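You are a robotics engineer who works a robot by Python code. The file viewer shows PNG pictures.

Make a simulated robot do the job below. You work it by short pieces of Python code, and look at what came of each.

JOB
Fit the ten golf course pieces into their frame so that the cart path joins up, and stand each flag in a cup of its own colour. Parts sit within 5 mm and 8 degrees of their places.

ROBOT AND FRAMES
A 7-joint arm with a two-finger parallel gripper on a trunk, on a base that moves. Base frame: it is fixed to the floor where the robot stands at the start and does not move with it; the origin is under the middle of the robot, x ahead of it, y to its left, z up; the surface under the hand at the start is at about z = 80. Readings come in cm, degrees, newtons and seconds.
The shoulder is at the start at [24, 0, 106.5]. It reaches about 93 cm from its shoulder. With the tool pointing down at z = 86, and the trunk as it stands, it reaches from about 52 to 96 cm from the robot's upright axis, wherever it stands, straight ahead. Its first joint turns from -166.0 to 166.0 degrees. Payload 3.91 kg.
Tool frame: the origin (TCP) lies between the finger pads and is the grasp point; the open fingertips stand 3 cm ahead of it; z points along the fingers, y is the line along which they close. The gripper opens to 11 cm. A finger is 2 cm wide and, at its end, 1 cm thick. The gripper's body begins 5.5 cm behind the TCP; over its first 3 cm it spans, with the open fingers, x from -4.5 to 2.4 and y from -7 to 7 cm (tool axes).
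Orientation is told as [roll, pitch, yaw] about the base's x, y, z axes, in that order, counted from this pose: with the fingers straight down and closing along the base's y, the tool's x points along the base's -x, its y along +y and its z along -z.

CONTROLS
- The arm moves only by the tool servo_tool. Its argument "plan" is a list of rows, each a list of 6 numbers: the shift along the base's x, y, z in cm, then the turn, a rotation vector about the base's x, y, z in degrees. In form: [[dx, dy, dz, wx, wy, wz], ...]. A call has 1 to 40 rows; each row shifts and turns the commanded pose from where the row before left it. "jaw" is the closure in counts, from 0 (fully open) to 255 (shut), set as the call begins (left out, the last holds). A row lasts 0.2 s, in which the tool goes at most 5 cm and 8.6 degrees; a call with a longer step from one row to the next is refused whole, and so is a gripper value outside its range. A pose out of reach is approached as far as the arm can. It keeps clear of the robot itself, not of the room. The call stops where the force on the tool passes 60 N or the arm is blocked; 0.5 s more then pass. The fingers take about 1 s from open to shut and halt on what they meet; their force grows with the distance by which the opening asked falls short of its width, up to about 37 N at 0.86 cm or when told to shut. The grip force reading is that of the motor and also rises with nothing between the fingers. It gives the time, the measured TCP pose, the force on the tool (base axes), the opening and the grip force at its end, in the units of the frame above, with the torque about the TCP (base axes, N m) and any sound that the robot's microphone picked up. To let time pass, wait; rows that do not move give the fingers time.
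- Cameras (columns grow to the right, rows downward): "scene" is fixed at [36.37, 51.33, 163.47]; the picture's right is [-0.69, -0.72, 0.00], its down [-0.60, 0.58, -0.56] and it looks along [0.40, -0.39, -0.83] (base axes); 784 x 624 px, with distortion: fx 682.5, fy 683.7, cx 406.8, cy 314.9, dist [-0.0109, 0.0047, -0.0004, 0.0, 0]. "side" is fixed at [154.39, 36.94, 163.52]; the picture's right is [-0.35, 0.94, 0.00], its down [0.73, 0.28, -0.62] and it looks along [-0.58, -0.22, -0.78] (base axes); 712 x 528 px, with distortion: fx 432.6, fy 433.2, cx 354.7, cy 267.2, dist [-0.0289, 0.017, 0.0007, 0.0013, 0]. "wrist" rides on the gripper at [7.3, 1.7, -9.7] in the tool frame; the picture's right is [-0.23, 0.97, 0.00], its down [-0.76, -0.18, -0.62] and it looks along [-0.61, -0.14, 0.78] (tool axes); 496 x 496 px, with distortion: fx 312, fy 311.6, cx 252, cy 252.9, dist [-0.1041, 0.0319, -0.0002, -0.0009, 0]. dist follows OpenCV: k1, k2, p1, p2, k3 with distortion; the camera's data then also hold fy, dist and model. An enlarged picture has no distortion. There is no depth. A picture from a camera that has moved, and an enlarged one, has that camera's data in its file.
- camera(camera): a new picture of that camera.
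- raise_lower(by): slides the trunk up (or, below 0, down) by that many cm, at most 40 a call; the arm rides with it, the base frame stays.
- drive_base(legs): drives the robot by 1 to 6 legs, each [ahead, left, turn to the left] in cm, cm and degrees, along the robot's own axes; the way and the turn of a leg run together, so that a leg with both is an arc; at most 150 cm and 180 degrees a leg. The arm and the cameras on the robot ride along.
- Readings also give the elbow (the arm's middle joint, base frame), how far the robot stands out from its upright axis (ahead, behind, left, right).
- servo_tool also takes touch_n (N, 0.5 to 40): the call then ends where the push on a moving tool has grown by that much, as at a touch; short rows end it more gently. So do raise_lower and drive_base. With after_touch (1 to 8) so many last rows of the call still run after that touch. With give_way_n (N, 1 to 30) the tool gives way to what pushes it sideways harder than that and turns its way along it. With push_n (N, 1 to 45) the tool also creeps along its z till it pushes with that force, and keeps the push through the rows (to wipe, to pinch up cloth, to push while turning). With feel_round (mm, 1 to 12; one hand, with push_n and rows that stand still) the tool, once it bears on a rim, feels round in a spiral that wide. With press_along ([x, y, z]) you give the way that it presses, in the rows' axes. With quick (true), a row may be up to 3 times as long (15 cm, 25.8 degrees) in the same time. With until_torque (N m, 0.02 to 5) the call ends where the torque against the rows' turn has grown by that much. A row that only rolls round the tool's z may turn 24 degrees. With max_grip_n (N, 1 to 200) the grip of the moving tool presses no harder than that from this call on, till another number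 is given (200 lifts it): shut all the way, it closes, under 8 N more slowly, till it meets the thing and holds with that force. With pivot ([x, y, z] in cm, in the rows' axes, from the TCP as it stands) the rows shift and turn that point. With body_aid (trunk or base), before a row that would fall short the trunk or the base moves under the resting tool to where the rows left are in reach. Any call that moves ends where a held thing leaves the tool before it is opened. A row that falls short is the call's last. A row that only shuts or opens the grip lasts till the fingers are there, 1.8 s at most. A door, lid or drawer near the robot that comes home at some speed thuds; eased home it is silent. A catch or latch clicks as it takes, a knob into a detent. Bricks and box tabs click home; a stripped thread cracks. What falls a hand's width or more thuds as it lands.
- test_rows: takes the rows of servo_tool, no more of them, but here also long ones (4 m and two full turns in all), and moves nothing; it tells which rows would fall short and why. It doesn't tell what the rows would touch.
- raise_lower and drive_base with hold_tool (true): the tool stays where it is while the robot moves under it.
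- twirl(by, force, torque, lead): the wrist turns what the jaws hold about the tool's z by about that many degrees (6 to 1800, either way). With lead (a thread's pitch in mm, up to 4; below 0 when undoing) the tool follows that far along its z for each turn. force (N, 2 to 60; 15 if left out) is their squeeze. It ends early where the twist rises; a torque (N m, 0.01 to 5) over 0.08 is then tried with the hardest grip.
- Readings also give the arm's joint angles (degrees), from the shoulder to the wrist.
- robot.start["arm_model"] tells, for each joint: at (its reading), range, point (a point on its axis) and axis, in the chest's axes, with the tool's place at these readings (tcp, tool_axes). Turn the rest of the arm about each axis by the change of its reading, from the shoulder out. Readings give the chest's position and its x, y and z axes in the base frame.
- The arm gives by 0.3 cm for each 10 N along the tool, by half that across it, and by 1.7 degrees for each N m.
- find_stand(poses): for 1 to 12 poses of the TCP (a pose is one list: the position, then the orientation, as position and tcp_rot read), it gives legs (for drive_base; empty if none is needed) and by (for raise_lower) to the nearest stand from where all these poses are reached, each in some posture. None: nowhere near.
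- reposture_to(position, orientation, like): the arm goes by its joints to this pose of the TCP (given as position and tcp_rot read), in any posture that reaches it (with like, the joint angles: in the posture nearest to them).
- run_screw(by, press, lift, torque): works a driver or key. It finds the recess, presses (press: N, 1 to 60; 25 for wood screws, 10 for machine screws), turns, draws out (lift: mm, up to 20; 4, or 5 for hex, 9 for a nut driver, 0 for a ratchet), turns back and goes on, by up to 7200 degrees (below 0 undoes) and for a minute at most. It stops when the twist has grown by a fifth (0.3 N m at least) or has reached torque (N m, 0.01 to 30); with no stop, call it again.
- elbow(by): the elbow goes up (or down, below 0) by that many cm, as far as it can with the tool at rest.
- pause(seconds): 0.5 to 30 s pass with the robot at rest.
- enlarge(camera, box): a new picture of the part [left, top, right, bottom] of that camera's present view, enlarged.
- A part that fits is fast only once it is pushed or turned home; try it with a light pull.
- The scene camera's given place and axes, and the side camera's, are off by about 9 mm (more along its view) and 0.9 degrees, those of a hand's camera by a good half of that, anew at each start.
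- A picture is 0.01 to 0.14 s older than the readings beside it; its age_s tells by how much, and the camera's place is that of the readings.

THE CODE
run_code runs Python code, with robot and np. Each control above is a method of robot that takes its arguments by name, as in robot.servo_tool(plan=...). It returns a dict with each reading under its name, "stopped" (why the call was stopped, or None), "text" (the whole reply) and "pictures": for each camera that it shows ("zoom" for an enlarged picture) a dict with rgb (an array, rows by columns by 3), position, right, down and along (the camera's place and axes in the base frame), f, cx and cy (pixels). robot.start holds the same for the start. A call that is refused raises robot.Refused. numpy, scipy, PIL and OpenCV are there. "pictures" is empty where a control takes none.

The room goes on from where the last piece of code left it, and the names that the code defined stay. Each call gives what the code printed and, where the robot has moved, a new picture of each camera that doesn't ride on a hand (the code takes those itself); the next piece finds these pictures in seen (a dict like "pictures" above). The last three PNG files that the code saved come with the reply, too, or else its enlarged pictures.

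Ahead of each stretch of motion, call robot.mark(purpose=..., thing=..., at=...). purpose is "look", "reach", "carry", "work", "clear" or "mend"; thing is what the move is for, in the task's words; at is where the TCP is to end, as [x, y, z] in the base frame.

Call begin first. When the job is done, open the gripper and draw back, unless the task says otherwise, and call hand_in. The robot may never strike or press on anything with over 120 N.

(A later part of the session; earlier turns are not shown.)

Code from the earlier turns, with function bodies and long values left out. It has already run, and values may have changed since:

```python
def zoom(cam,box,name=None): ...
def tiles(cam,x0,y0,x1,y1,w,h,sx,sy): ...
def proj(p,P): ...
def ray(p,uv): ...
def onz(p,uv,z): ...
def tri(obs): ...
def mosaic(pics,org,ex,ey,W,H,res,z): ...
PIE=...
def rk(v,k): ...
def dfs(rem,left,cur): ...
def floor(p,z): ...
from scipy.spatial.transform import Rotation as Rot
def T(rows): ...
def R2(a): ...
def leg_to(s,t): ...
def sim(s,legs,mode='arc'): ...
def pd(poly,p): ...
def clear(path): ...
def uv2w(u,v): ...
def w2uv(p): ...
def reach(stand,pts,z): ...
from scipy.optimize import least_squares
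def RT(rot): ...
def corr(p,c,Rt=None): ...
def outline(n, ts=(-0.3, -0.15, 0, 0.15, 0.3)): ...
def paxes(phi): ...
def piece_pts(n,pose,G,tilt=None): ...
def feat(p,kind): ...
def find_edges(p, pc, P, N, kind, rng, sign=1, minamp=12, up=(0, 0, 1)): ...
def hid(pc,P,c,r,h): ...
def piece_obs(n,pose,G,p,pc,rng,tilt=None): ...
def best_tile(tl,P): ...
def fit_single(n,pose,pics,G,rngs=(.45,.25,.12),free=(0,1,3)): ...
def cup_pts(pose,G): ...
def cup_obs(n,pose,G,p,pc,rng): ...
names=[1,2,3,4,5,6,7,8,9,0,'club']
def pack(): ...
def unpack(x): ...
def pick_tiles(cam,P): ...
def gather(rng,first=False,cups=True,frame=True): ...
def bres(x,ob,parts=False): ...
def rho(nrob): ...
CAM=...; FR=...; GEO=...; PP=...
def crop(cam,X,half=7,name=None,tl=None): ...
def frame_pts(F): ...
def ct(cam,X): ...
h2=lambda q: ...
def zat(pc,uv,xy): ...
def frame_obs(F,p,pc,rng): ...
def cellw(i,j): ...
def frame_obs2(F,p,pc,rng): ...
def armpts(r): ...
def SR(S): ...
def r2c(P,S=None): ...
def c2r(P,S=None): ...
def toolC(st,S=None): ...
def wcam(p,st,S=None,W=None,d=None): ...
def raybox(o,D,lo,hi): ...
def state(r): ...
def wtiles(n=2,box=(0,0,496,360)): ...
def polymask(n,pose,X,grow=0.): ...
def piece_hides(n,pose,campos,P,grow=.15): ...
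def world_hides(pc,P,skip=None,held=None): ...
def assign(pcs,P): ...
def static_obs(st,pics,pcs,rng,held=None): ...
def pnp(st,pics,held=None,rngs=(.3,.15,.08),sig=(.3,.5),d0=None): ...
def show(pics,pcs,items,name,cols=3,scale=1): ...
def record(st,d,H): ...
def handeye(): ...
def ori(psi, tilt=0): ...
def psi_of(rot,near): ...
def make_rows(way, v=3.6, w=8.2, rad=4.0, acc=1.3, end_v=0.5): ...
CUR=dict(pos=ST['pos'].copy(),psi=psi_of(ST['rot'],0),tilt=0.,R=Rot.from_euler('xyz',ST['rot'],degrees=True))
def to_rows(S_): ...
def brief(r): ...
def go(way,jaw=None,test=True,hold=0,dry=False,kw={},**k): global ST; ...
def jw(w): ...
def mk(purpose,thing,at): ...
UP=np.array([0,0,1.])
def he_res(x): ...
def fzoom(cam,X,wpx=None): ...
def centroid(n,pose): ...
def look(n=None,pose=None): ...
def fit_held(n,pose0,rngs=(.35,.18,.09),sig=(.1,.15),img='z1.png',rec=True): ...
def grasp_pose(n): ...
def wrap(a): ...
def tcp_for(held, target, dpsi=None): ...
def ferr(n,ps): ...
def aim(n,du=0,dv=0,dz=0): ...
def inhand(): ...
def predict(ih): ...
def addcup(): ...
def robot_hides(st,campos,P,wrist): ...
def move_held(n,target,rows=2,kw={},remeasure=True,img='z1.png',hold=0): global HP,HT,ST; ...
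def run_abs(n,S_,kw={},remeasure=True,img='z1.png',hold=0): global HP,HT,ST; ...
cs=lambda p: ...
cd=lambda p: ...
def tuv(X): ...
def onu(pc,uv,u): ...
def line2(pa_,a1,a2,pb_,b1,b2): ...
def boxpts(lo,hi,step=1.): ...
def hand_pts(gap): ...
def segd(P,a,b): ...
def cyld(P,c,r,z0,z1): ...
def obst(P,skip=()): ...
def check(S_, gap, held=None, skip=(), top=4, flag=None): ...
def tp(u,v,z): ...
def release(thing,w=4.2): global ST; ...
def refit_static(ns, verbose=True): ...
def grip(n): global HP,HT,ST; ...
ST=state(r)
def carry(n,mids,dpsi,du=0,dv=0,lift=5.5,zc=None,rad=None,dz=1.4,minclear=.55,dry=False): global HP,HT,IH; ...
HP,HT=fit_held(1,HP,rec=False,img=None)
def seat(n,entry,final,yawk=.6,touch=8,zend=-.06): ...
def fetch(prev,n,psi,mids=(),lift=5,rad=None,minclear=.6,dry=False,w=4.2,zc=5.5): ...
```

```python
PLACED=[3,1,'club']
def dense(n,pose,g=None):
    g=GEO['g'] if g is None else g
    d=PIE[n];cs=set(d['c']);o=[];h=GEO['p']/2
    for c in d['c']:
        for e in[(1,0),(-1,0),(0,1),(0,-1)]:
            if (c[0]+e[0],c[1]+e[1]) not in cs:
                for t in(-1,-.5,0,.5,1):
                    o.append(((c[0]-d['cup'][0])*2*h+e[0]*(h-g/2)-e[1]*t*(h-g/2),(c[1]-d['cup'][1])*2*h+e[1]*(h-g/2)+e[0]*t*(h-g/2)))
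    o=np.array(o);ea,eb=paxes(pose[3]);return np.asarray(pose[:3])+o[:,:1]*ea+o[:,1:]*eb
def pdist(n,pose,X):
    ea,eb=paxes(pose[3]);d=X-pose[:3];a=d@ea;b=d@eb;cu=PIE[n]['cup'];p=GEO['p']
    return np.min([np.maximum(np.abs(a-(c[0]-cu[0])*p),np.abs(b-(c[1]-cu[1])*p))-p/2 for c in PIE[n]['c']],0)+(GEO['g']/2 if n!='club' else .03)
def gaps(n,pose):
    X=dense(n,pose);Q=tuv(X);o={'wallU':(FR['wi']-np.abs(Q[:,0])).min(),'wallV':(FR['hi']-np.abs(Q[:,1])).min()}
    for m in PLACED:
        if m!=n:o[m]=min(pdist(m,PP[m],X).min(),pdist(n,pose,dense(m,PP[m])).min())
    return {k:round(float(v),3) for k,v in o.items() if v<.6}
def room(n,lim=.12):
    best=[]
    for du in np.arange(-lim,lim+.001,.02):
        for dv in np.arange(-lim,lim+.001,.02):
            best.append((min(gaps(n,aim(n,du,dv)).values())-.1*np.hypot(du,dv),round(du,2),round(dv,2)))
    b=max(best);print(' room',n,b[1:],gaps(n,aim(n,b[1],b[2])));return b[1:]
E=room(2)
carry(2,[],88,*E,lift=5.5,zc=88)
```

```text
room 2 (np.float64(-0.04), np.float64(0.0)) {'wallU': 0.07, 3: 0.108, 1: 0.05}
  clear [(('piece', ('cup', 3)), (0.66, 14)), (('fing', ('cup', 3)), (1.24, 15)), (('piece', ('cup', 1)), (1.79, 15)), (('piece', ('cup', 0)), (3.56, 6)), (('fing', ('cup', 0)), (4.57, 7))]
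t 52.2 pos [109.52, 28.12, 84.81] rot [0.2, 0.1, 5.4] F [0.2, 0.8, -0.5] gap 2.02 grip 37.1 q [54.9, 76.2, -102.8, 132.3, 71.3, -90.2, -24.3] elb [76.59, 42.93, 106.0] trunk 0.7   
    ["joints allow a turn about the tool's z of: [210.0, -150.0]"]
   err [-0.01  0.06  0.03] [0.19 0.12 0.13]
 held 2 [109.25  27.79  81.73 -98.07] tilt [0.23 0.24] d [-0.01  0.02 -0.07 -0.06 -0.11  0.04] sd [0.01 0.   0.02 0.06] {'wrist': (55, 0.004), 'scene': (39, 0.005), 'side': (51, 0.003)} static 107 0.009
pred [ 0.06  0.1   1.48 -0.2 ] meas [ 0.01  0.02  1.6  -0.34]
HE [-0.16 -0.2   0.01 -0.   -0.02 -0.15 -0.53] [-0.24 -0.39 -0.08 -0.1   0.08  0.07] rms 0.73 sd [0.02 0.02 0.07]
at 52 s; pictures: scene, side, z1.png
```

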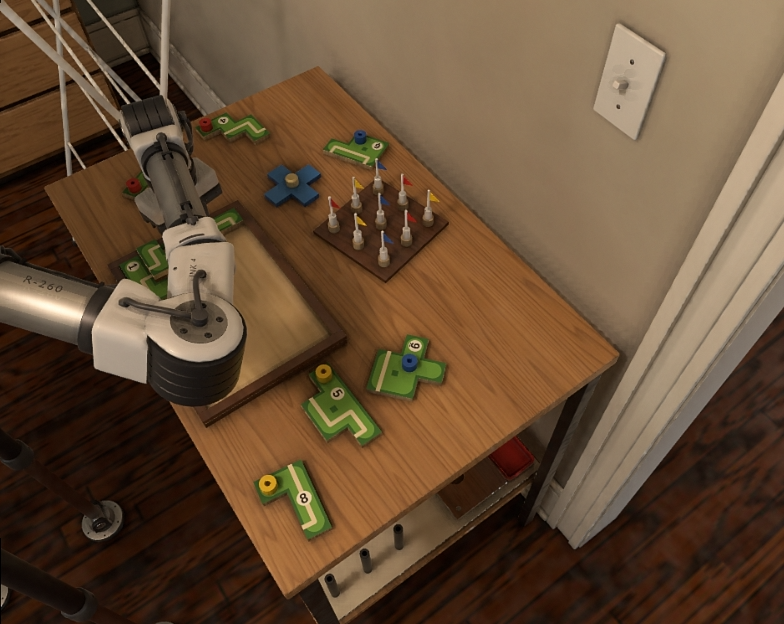

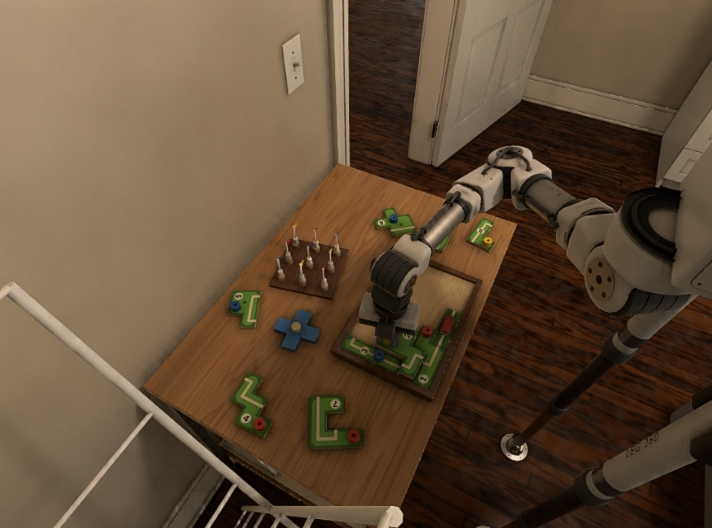

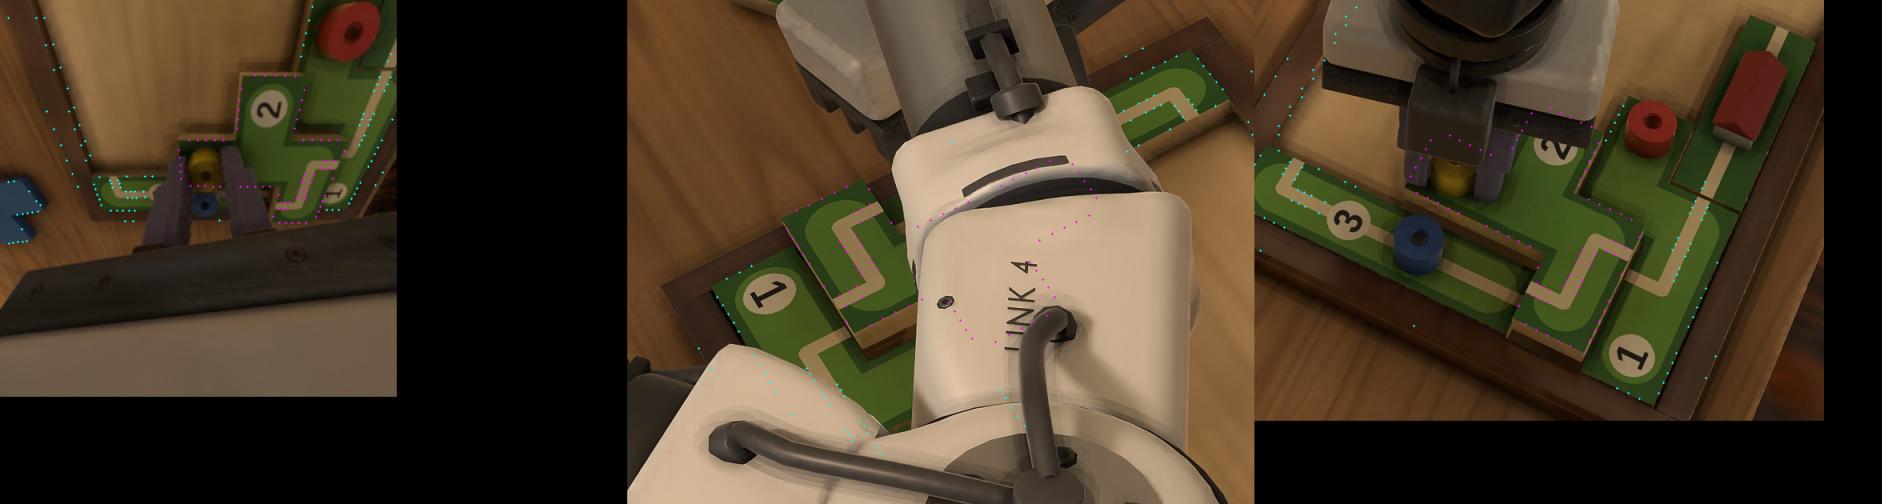

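```python
print(gaps(2,HP))
r=move_held(2,aim(2,-.02,-.01,1.15)+[0,0,0,-.2]);print(gaps(2,HP))
```

```text
{'wallU': 0.067, 3: 0.114, 1: 0.029}
t 52.8 pos [109.48, 28.11, 84.22] rot [0.2, 0.2, 5.4] F [0.1, -0.5, -0.5] gap 2.02 grip 36.8 q [55.0, 75.8, -103.7, 132.0, 70.4, -89.7, -24.6] elb [76.49, 42.99, 106.15] trunk 0.7   
    ["joints allow a turn about the tool's z of: [210.0, -150.0]"]
 held 2 [109.21  27.77  81.12 -98.16] tilt [0.19 0.15] d [-0.05 -0.    0.   -0.13  0.03 -0.02] sd [0.01 0.   0.02 0.06] {'wrist': (51, 0.006), 'scene': (39, 0.006), 'side': (51, 0.004)} static 101 0.008
pred [ 0.05  0.    1.01 -0.34] meas [ 0.05  0.    0.99 -0.42]
{'wallU': 0.097, 3: 0.089, 1: 0.004}
at 53 s; pictures: scene, side, z1.png
```

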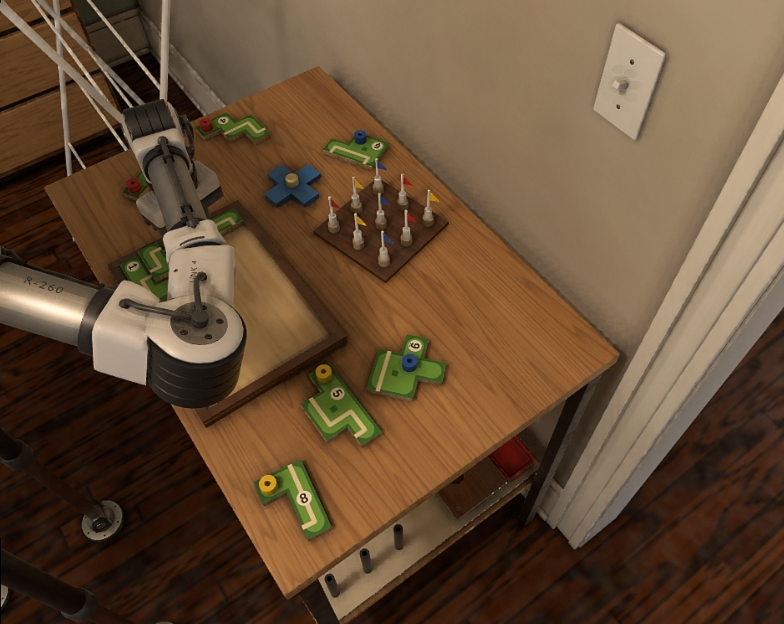

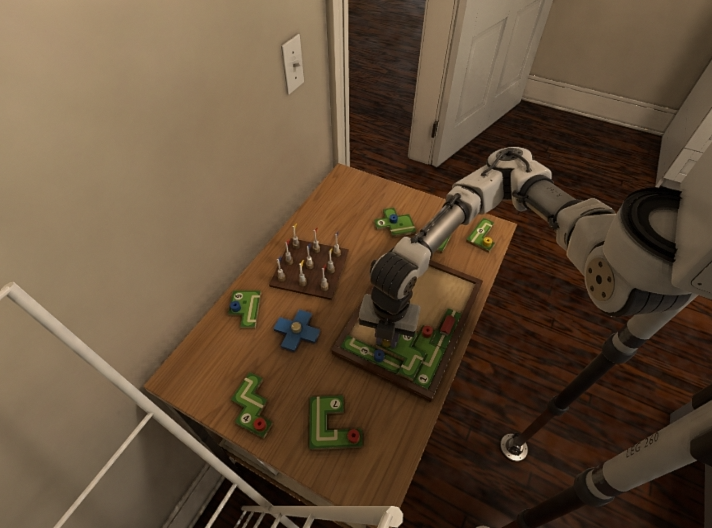

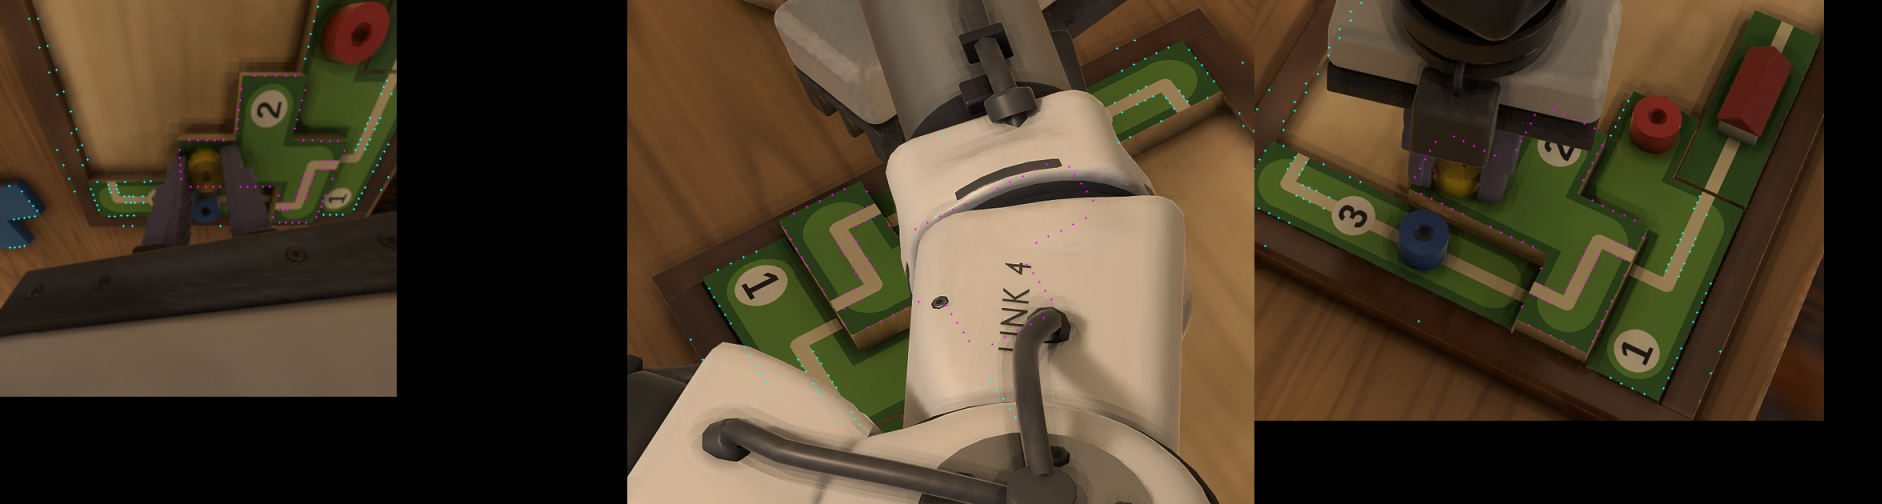

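```python
def seat(n,entry,final,yawk=.6,touch=8,zend=-.06):
    e=ferr(n,HP);yo=e[3]*(1-yawk);S_=[]
    zs=[e[2]-.12,1.08,.8,.5,.2,zend] if e[2]>1.25 else np.r_[e[2]-.03,np.linspace(e[2],zend,5)[1:]]
    for k,z in enumerate(zs):
        f=np.clip((.6-z)/.5,0,1);uv=np.array(entry)*(1-f)+np.array(final)*f
        p,a=tcp_for(HP,aim(n,uv[0],uv[1],z)+[0,0,0,yo]);S_.append(np.r_[p,a,CUR['tilt']])
    r=run_abs(n,np.array(S_),kw=dict(touch_n=touch));print(gaps(n,HP));return r
r=seat(2,(-.02,0),(-.04,.03),yawk=.3)
```

```text
t 54.2 pos [109.55, 28.08, 83.24] rot [0.1, 0.1, 6.0] F [-0.2, 0.9, -0.2] gap 2.02 grip 37.3 q [54.7, 75.4, -105.5, 131.2, 68.9, -88.5, -25.0] elb [76.7, 43.13, 106.15] trunk 0.7   
    ["joints allow a turn about the tool's z of: [210.0, -150.0]"]
 held 2 [109.32  27.75  80.18 -97.76] tilt [-0.05  0.21] d [-0.1  -0.02  0.06  0.03 -0.01  0.04] sd [0.01 0.01 0.02 0.07] {'wrist': (59, 0.005), 'scene': (38, 0.003), 'side': (49, 0.009)} static 111 0.008
pred [-0.03 -0.02  0.01  0.18] meas [-0.06 -0.01  0.04 -0.02]
{'wallU': 0.043, 3: 0.082, 1: 0.075}
at 54 s; pictures: scene, side, z1.png
```

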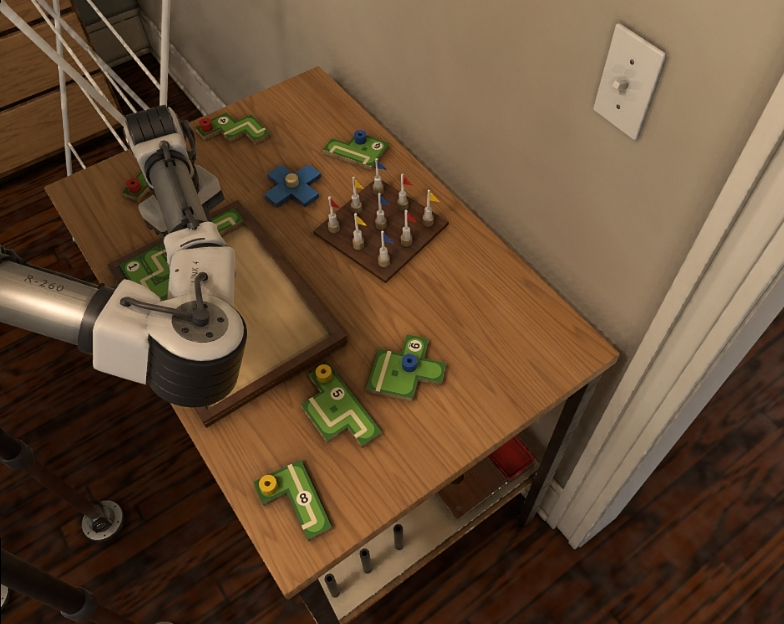

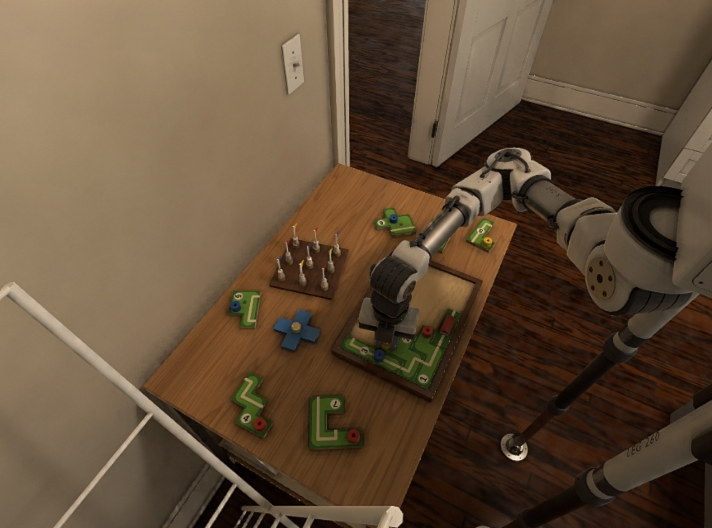

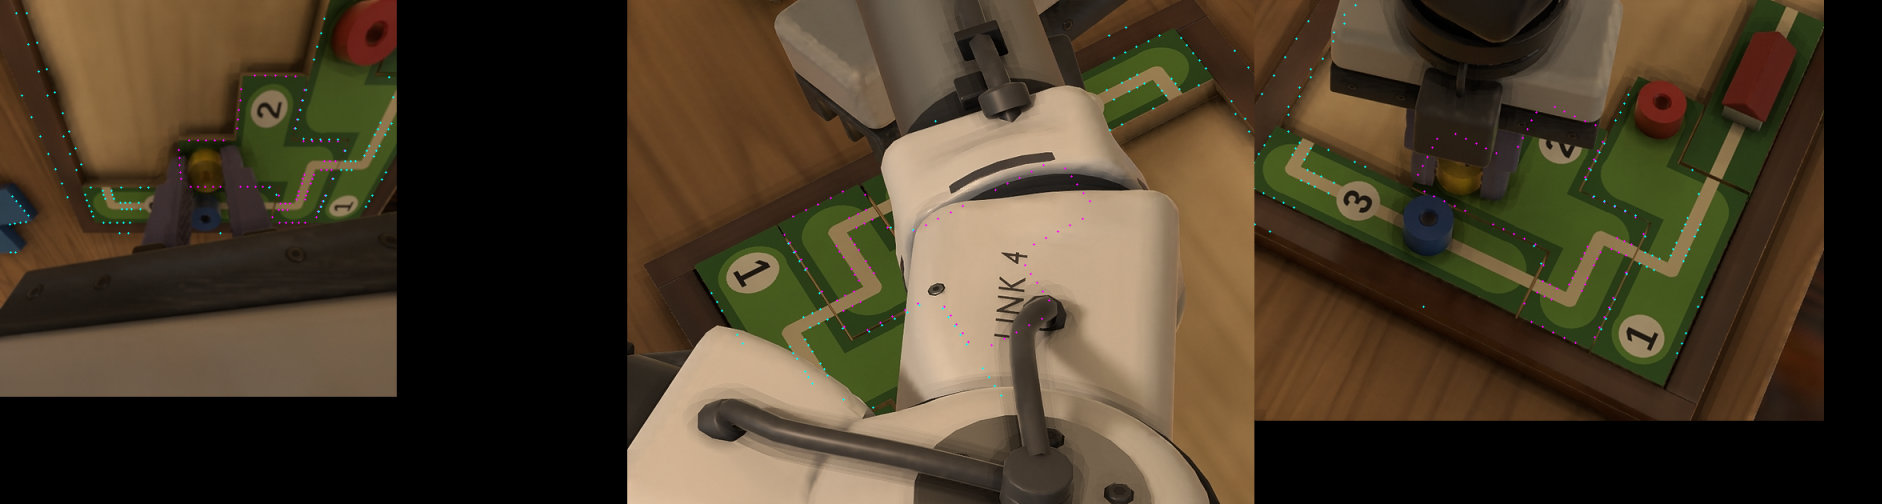

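```python
PP[2]=HP.copy();PLACED.append(2)
fetch(2,4,90)
refit_static([3,1,2]);E=room(4)
```

```text
clear [(('fing', ('cup', 2)), (0.97, 0)), (('fing', ('cup', 3)), (1.45, 0)), (('body', 'rack'), (4.06, 12)), (('fing', ('cup', 1)), (4.95, 0))]
t 54.9 pos [109.56, 28.09, 83.24] rot [0.0, 0.1, 6.0] F [0.9, 0.4, 0.1] gap 4.23 grip 0.0 q [54.7, 75.4, -105.5, 131.3, 68.9, -88.4, -25.0] elb [76.7, 43.13, 106.15] trunk 0.7   
    ['mean force: [-0.3, 0.02, 0.25]', "joints allow a turn about the tool's z of: [210.0, -150.0]"]
t 58.1 pos [134.16, 10.32, 82.15] rot [0.3, 0.1, -7.4] F [-0.6, -0.6, 0.9] gap 4.23 grip 0.2 q [3.4, 73.4, -90.0, 78.0, 74.0, -86.8, -15.5] elb [102.69, 27.26, 105.73] trunk 0.7   
    ["joints allow a turn about the tool's z of: [210.0, -150.0]"]
   err [-0.21 -0.11 -0.  ] [0.31 0.06 0.33]
t 59.1 pos [134.16, 10.32, 82.15] rot [0.2, 0.1, -7.4] F [0.1, 0.3, 0.1] gap 2.09 grip 36.5 q [3.5, 73.4, -90.0, 78.1, 74.0, -86.7, -15.5] elb [102.69, 27.26, 105.73] trunk 0.7   
    ['mean force: [0.23, -0.17, 0.08]', "joints allow a turn about the tool's z of: [210.0, -150.0]"]
 held 4 [133.94  10.07  78.97 173.77] tilt [ 0.11 -0.03] d [-0.03  0.09 -0.03  0.02  0.03 -0.03] sd [0.01 0.01 0.02 0.12] {'wrist': (75, 0.011), 'scene': (66, 0.009), 'side': (5, 0.004)} static 11 0.003
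 moved [-0.02 -0.12  0.03 -0.44] in hand (array([-0.19, -0.01,  3.22]), np.float64(-178.8299155320617))
HE [-0.17 -0.21 -0.    0.   -0.02 -0.14 -0.55] [-0.22 -0.38 -0.09 -0.09  0.08  0.09] rms 0.71 sd [0.02 0.02 0.07]
  piece 3 [-0.06 -0.02 -0.    0.17] tilt [-0.01 -0.06] [62, 67] 0.003
  piece 1 [-0.09 -0.02 -0.01 -0.03] tilt [0.19 0.  ] [78, 73] 0.003
  piece 2 [-0.08  0.   -0.01 -0.11] tilt [ 0.03 -0.  ] [73, 68] 0.007
 room 4 (np.float64(0.0), np.float64(0.0)) {'wallV': 0.099, 3: 0.171, 2: 0.105}
at 59 s; pictures: scene, side, z1.png
```

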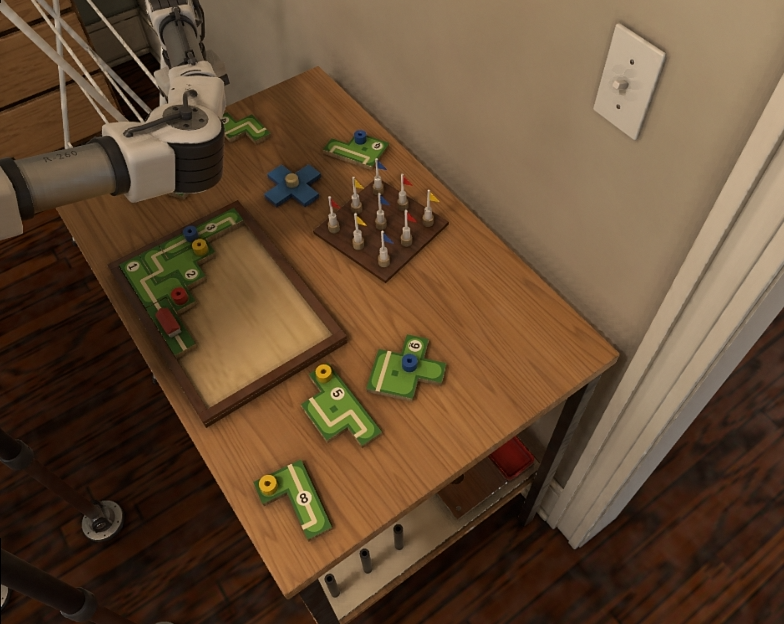

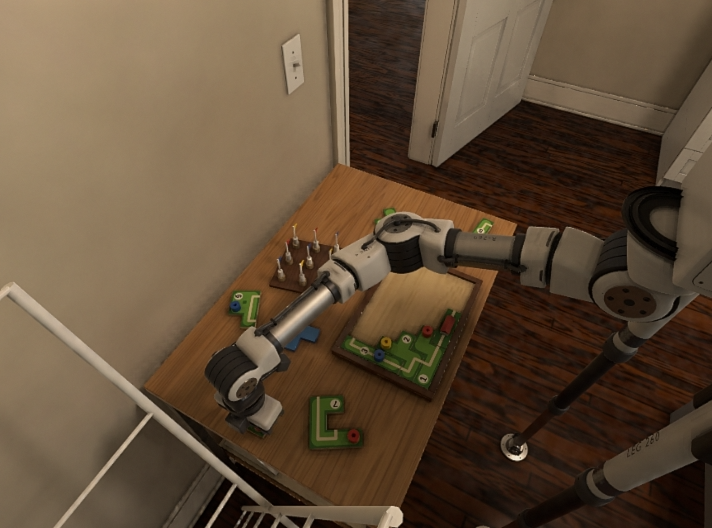

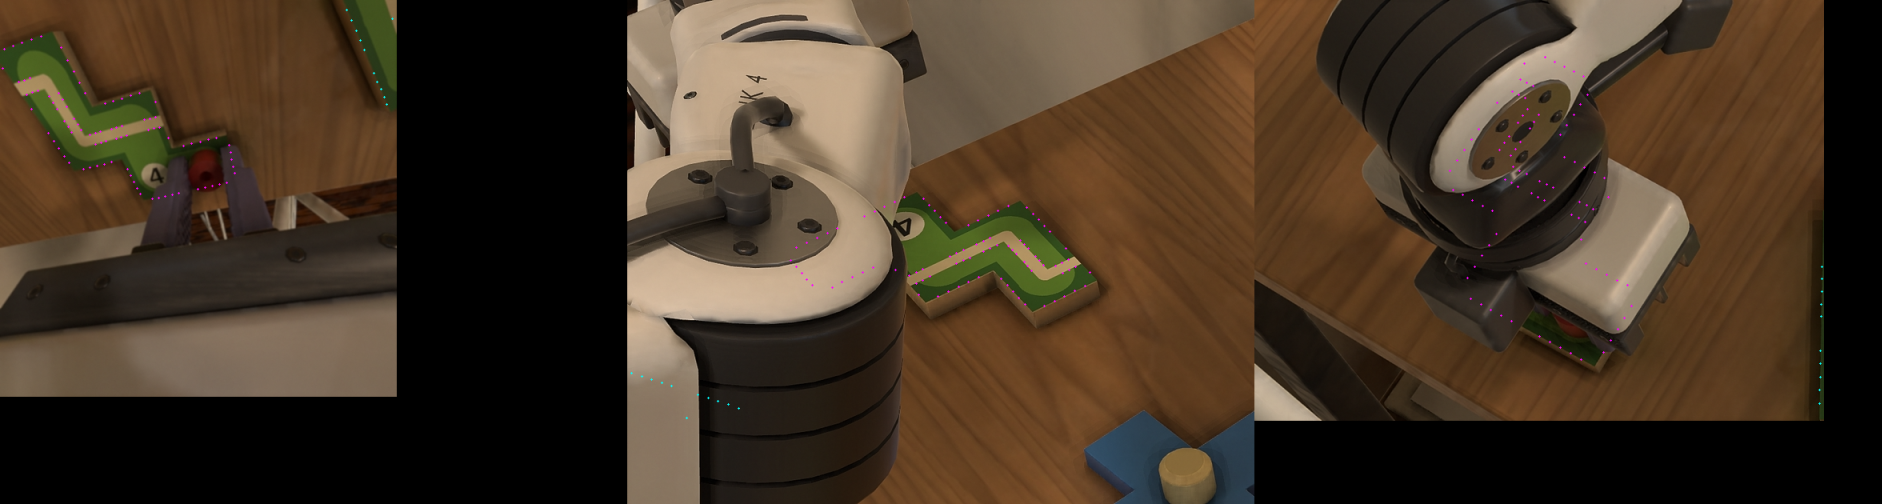

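```python
PP0={n:None for n in names}
for n in [4,5,6,7,8,9,0]:
    ob=[]
    for cam in CAM:
        for p,m in pick_tiles(cam,piece_pts(n,PP[n],GEO)[0]):
            pc=corr(p,CAM[cam]);q,nn,ok,sc=piece_obs(n,PP[n],GEO,p,pc,.12);ob.append((pc,q,nn,ok&m,sc))
    def res(x):
        G=dict(GEO,g=x[4],p=x[5]);P,_=piece_pts(n,x[:4],G);return np.concatenate([(((proj(pc,P)-q)*nn).sum(1)*sc)[ok] for pc,q,nn,ok,sc in ob])
    s=least_squares(res,np.r_[PP[n],GEO['g'],GEO['p']],loss='cauchy',f_scale=.02);print(n,s.x[:4]-PP[n],s.x[4:].round(3).tolist(),round(np.median(np.abs(s.fun)),3))
carry(4,[],88,0.02,0,lift=5.5,zc=88,dz=1.3)
print(gaps(4,HP))
```

```text
4 [-0.   -0.01  0.   -0.05] [0.089, 3.375] 0.009
5 [ 0.02 -0.01 -0.    0.  ] [0.124, 3.398] 0.012
6 [-0.    0.    0.   -0.02] [0.091, 3.378] 0.006
7 [ 0.    0.    0.   -0.01] [0.11, 3.388] 0.008
8 [ 0.   -0.    0.   -0.06] [0.102, 3.388] 0.007
9 [ 0. -0. -0.  0.] [0.109, 3.386] 0.002
0 [-0.01 -0.02 -0.05 -0.  ] [0.107, 3.385] 0.003
  clear [(('piece', ('cup', 2)), (0.65, 14)), (('piece', ('cup', 3)), (1.87, 14)), (('fing', ('cup', 2)), (3.34, 11)), (('fing', ('cup', 3)), (3.66, 9)), (('piece', ('cup', 1)), (4.01, 15))]
t 62.6 pos [102.46, 28.94, 84.53] rot [0.0, -0.2, 81.1] F [0.1, 0.5, -0.4] gap 2.09 grip 37.0 q [65.9, 82.9, -107.2, 133.6, 73.0, -82.7, -109.3] elb [72.81, 48.75, 110.88] trunk 0.7   
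    ["joints allow a turn about the tool's z of: [290.0, -60.0]"]
   err [-0.14  0.   -0.12] [ 0.2  -0.03  0.33]
 held 4 [102.23  28.72  81.36 -97.54] tilt [-0.38  0.06] d [ 0.07 -0.14  0.02  0.06  0.1   0.11] sd [0.01 0.01 0.03 0.09] {'wrist': (63, 0.007), 'scene': (20, 0.028), 'side': (80, 0.012)} static 78 0.006
pred [0.27 0.19 1.19 0.  ] meas [0.32 0.   1.22 0.2 ]
HE [-0.17 -0.22 -0.01 -0.   -0.02 -0.13 -0.54] [-0.22 -0.38 -0.1  -0.09  0.09  0.09] rms 0.72 sd [0.02 0.02 0.07]
{'wallV': 0.118, 3: 0.477, 2: 0.075}
at 63 s; pictures: scene, side, z1.png
```

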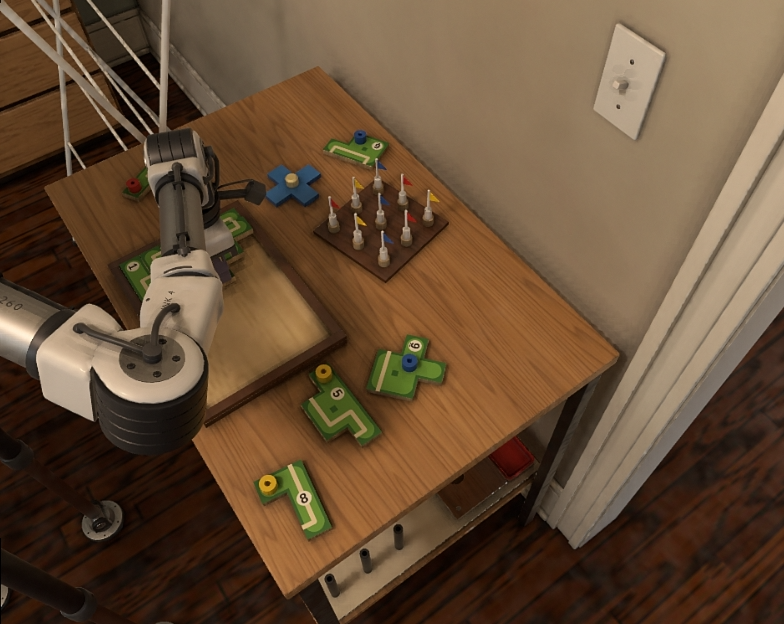

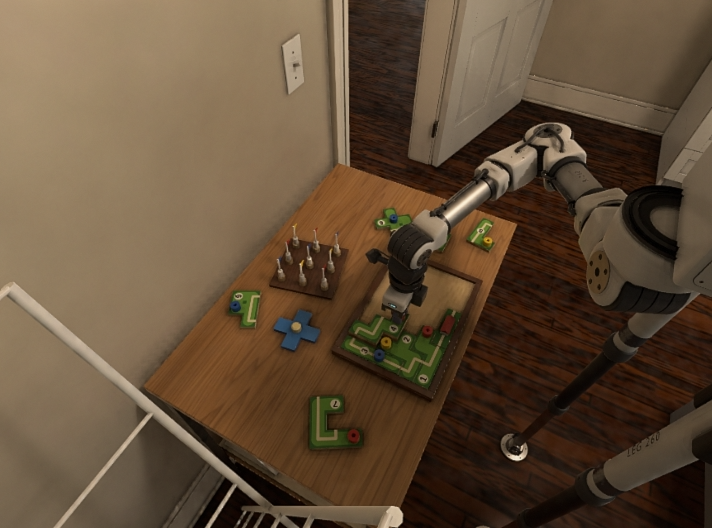

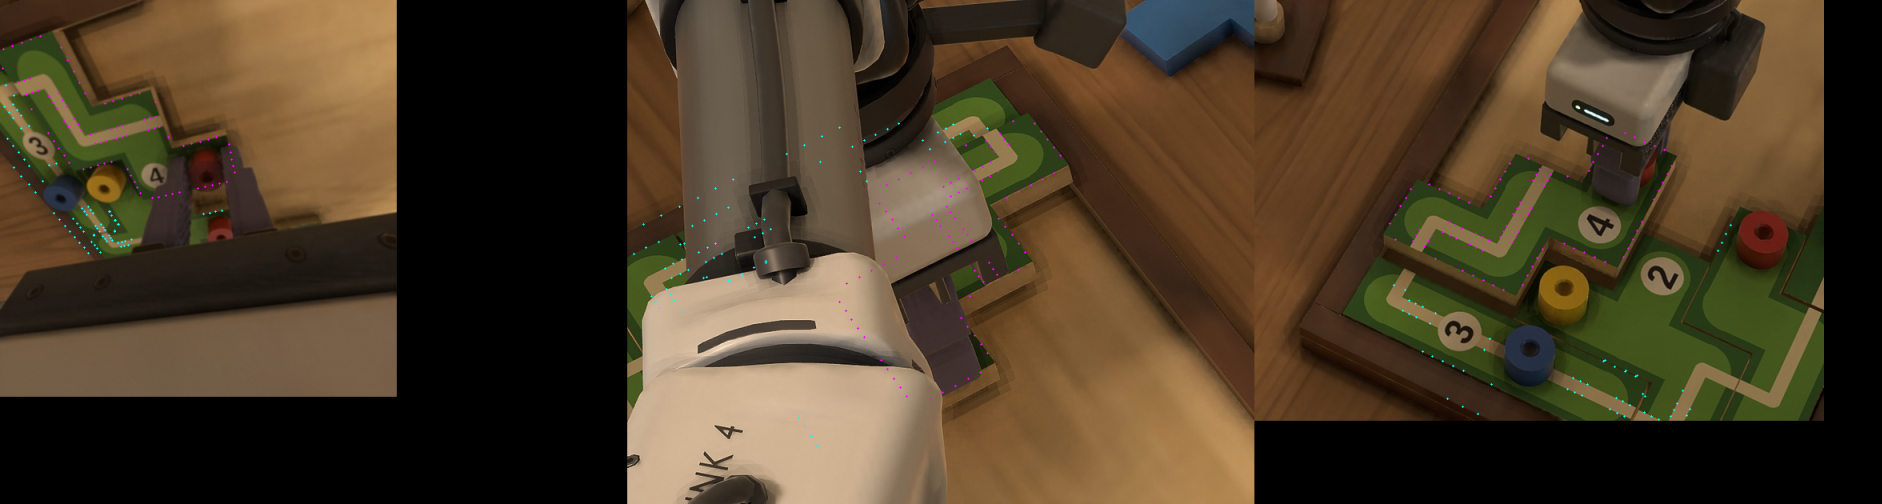

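```python
r=seat(4,(.12,-.01),(-.07,0),yawk=.3,zend=-.08)
```

```text
t 64.0 pos [102.76, 28.91, 83.29] rot [0.0, -0.1, 81.1] F [-0.1, -0.2, 1.6] gap 2.09 grip 36.7 q [65.0, 82.4, -109.1, 132.8, 71.3, -81.5, -108.6] elb [73.04, 48.32, 110.17] trunk 0.7   
    ["joints allow a turn about the tool's z of: [290.0, -70.0]"]
 held 4 [102.63  28.67  80.14 -97.66] tilt [-0.02 -0.05] d [ 0.01 -0.08  0.02 -0.07 -0.01  0.06] sd [0.01 0.01 0.03 0.07] {'wrist': (72, 0.01), 'scene': (21, 0.012), 'side': (75, 0.012)} static 82 0.006
pred [ 0.02  0.01 -0.01  0.2 ] meas [-0.09  0.    0.01  0.08]
{'wallV': 0.109, 3: 0.081, 2: 0.091}
at 64 s; pictures: scene, side, z1.png
```

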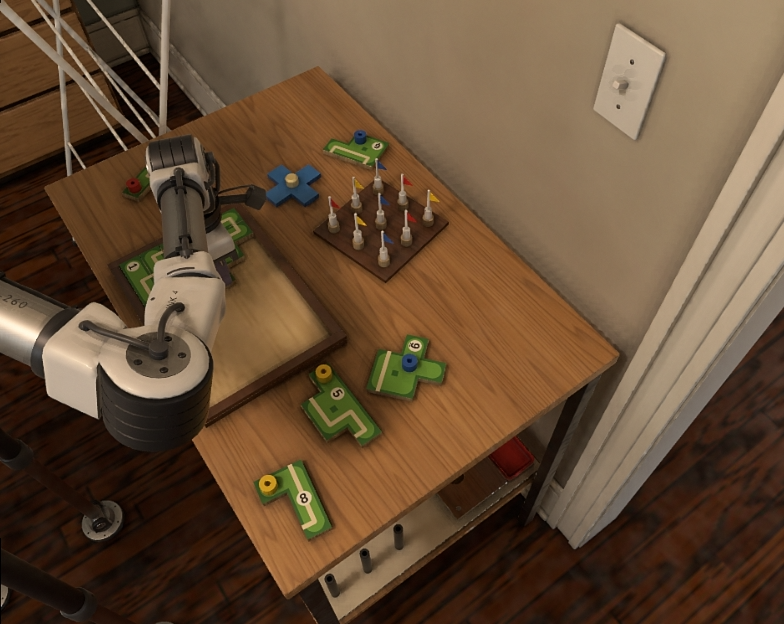

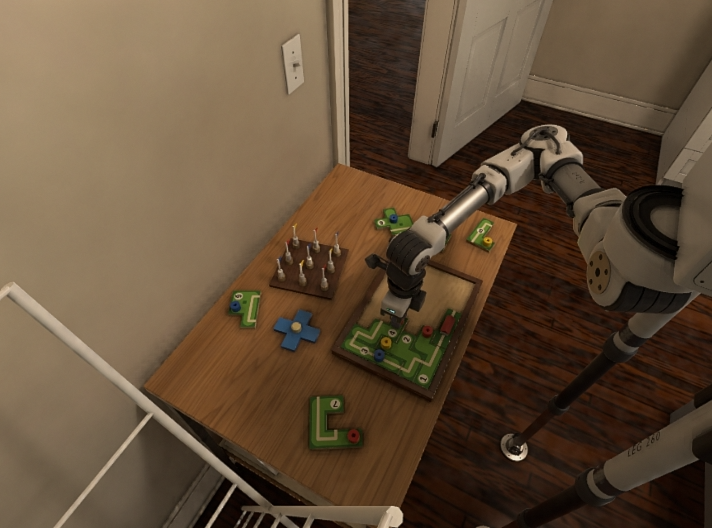

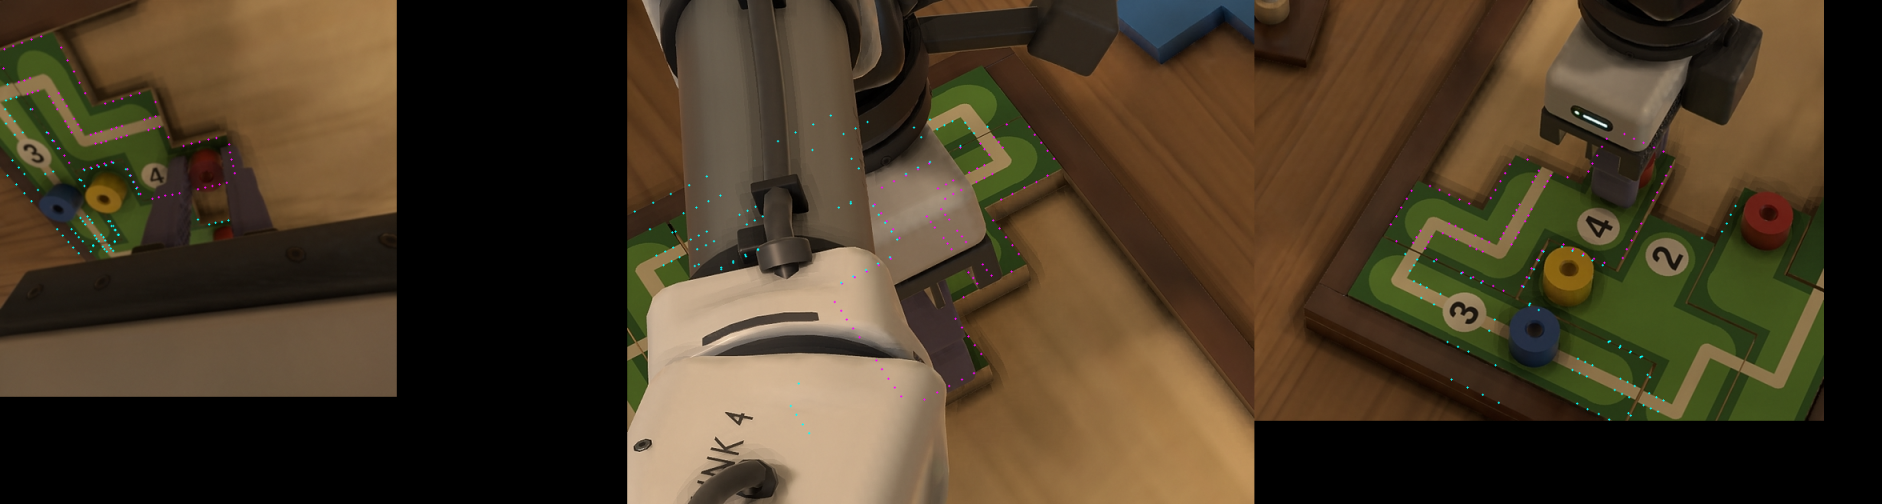

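```python
PP[4]=HP.copy();PLACED.append(4)
fetch(4,5,100)
refit_static([4,2]);E=room(5)
carry(5,[],0,0.1,E[1],lift=5.5,zc=88,dz=1.35)
print(gaps(5,HP))
```

```text
clear [(('fing', ('cup', 4)), (0.84, 0)), (('fing', ('cup', 2)), (2.28, 0)), (('fing', ('cup', 1)), (4.88, 0)), (('fing', ('cup', 3)), (5.37, 0))]
t 64.8 pos [102.83, 28.87, 83.2] rot [0.0, -0.2, 81.1] F [-0.1, 0.2, 0.6] gap 4.19 grip 0.1 q [64.9, 82.3, -109.2, 132.7, 71.2, -81.4, -108.6] elb [73.04, 48.29, 110.03] trunk 0.7   
    ['mean force: [0.5, 0.31, 1.08]', "joints allow a turn about the tool's z of: [290.0, -70.0]"]
t 68.1 pos [78.79, 28.13, 81.93] rot [0.1, -0.1, 2.7] F [0.0, 0.2, -0.6] gap 4.19 grip 0.1 q [89.1, 80.3, -103.6, 113.8, 75.6, -81.8, -73.7] elb [70.39, 62.56, 108.19] trunk 1.2   
    ["joints allow a turn about the tool's z of: [260.0, -100.0]"]
   err [-0.19  0.02 -0.26] [ 0.1  -0.1   0.43]
t 69.1 pos [78.85, 28.05, 81.98] rot [0.0, -0.1, 2.7] F [-1.0, 0.9, -0.2] gap 2.09 grip 36.9 q [89.1, 80.3, -103.5, 114.0, 75.6, -81.8, -73.7] elb [70.39, 62.56, 108.19] trunk 1.2   
    ['mean force: [-0.07, -0.24, 0.34]', "joints allow a turn about the tool's z of: [260.0, -100.0]"]
 held 5 [ 78.76  27.93  78.95 177.94] tilt [-0.26 -0.07] d [-0.1   0.04 -0.    0.07 -0.02 -0.01] sd [0.01 0.01 0.02 0.1 ] {'wrist': (53, 0.01), 'scene': (82, 0.009), 'side': (29, 0.011)} static 55 0.004
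 moved [-0.15  0.01  0.01  5.36] in hand (array([0.02, 0.08, 3.03]), np.float64(175.24207533672347))
HE [-0.17 -0.22 -0.02 -0.   -0.02 -0.14 -0.51] [-0.21 -0.38 -0.1  -0.09  0.09  0.08] rms 0.72 sd [0.01 0.02 0.07]
  piece 4 [-0.09  0.02  0.01  0.06] tilt [0.01 0.19] [88, 79] 0.01
  piece 2 [-0.08  0.01 -0.01 -0.18] tilt [0.06 0.01] [71, 67] 0.008
 room 5 (np.float64(0.0), np.float64(0.0)) {'wallV': 0.099, 4: 0.12}
  clear [(('piece', ('cup', 4)), (0.67, 11)), (('fing', ('cup', 4)), (4.16, 12)), (('fing', ('cup', 2)), (4.2, 12)), (('piece', ('cup', 2)), (4.63, 12)), (('fing', ('cup', 3)), (6.35, 12))]
t 72.2 pos [104.99, 21.58, 84.49] rot [0.1, -0.1, -3.2] F [0.3, -0.7, -0.7] gap 2.09 grip 36.6 q [55.7, 77.9, -99.5, 121.3, 74.9, -88.2, -27.9] elb [76.02, 43.21, 106.75] trunk 1.2   
    ["joints allow a turn about the tool's z of: [210.0, -140.0]"]
   err [-0.27 -0.15 -0.24] [ 0.09 -0.11  0.21]
 held 5 [104.94  21.46  81.54 172.03] tilt [-0.29 -0.25] d [-0.1  -0.04 -0.04 -0.09 -0.05  0.11] sd [0.01 0.01 0.02 0.1 ] {'wrist': (49, 0.009), 'scene': (47, 0.012), 'side': (23, 0.013)} static 114 0.009
pred [ 0.22 -0.11  1.32 -0.22] meas [ 0.04 -0.06  1.4  -0.24]
HE [-0.17 -0.22 -0.02 -0.01 -0.02 -0.14 -0.51] [-0.2  -0.38 -0.1  -0.09  0.09  0.08] rms 0.74 sd [0.01 0.02 0.07]
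{'wallV': 0.031, 4: 0.16}
at 72 s; pictures: scene, side, z1.png
```

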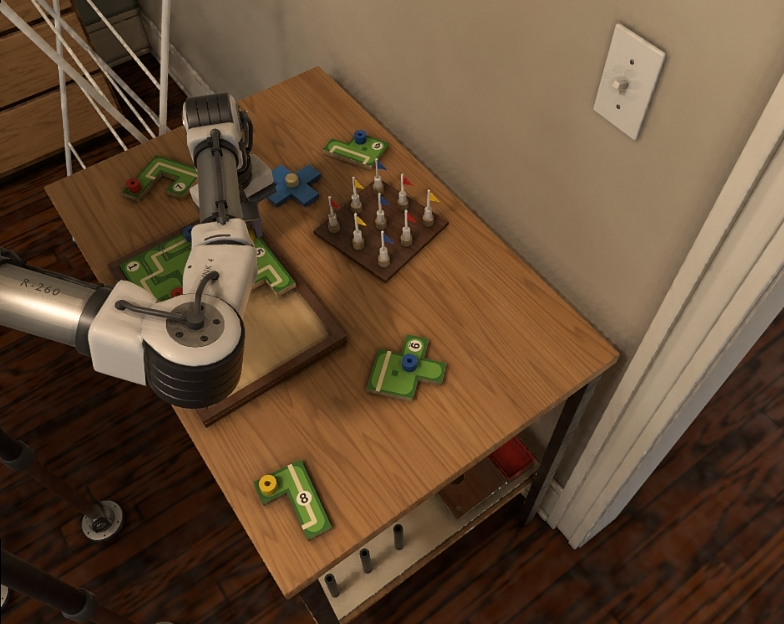

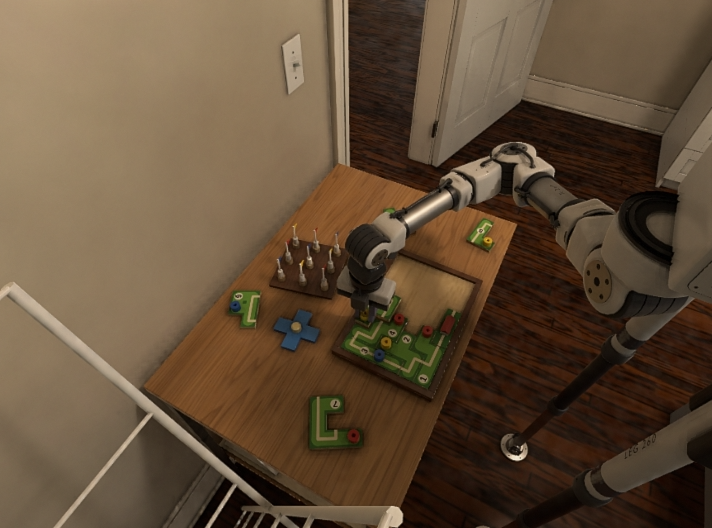

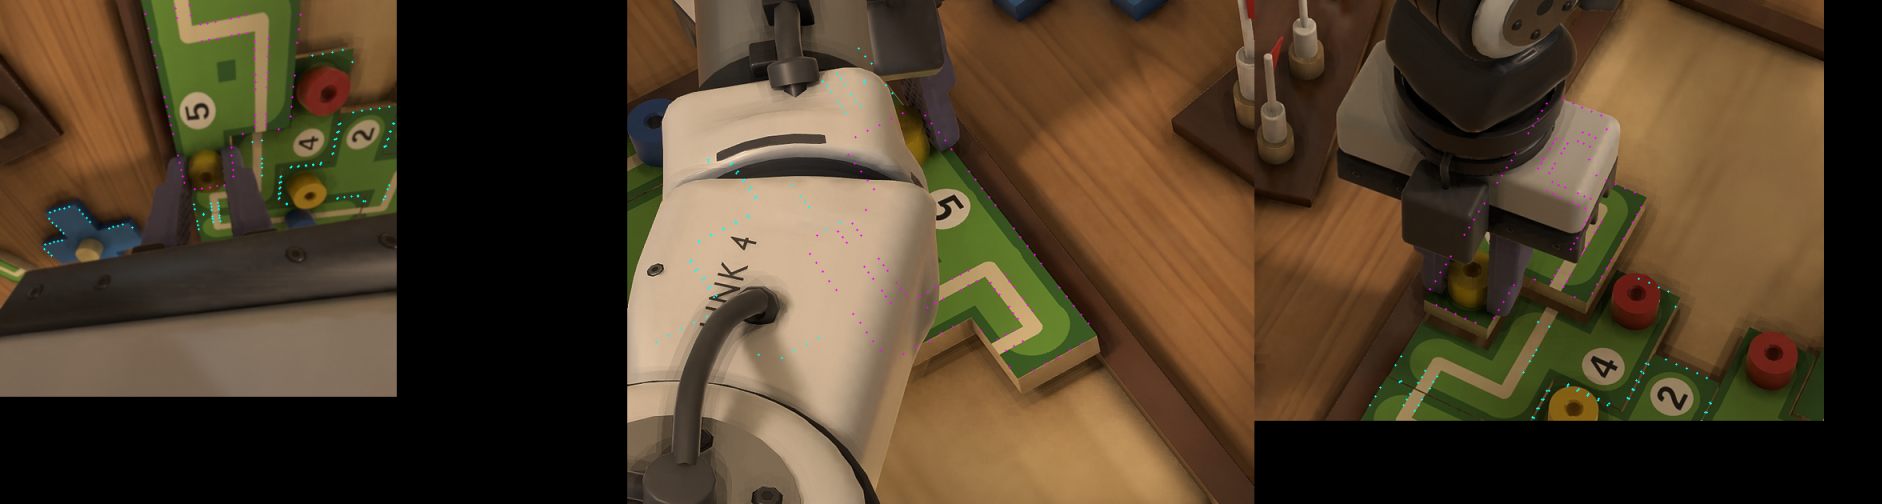

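```python
def true_tcp():
    t,Rt=toolC(ST);d=ST.get('d',np.zeros(6));cam=wcam(ST['wp'][0],ST)['position'] if 'wp' in ST else t
    M=Rot.from_rotvec(np.radians(d[3:]));return c2r(cam+d[:3]+M.apply(t-cam)),M*Rot.from_euler('xyz',ST['rot'],degrees=True)
def sync(k=.7):
    p,Rr=true_tcp();dp=p-CUR['pos'];dy=np.degrees((Rr*CUR['R'].inv()).as_rotvec())
    CUR['pos']=CUR['pos']+k*dp;CUR['psi']+=k*dy[2];CUR['R']=Rot.from_euler('z',k*dy[2],degrees=True)*CUR['R'];print('  sync',dp,dy)
sync()
r=seat(5,(.06,.02),(-.09,-.02),yawk=.4,zend=-.08)
```

```text
sync [-0.36 -0.19 -0.26] [ 0.01 -0.16  0.32]
t 73.8 pos [105.23, 21.7, 83.22] rot [0.0, 0.0, -3.2] F [0.3, -0.2, 1.0] gap 2.09 grip 36.8 q [55.5, 76.8, -101.1, 120.7, 73.1, -87.4, -28.0] elb [76.34, 43.0, 106.34] trunk 1.2   
    ["joints allow a turn about the tool's z of: [210.0, -140.0]"]
 held 5 [105.1   21.46  80.17 172.01] tilt [-0.48 -0.08] d [-0.07 -0.06  0.01  0.05 -0.01  0.15] sd [0.01 0.01 0.02 0.08] {'wrist': (52, 0.007), 'scene': (48, 0.01), 'side': (23, 0.014)} static 111 0.011
pred [-0.17  0.08  0.14 -0.24] meas [-0.11 -0.03  0.04 -0.26]
{'wallV': 0.057, 4: 0.064}
at 74 s; pictures: scene, side, z1.png
```

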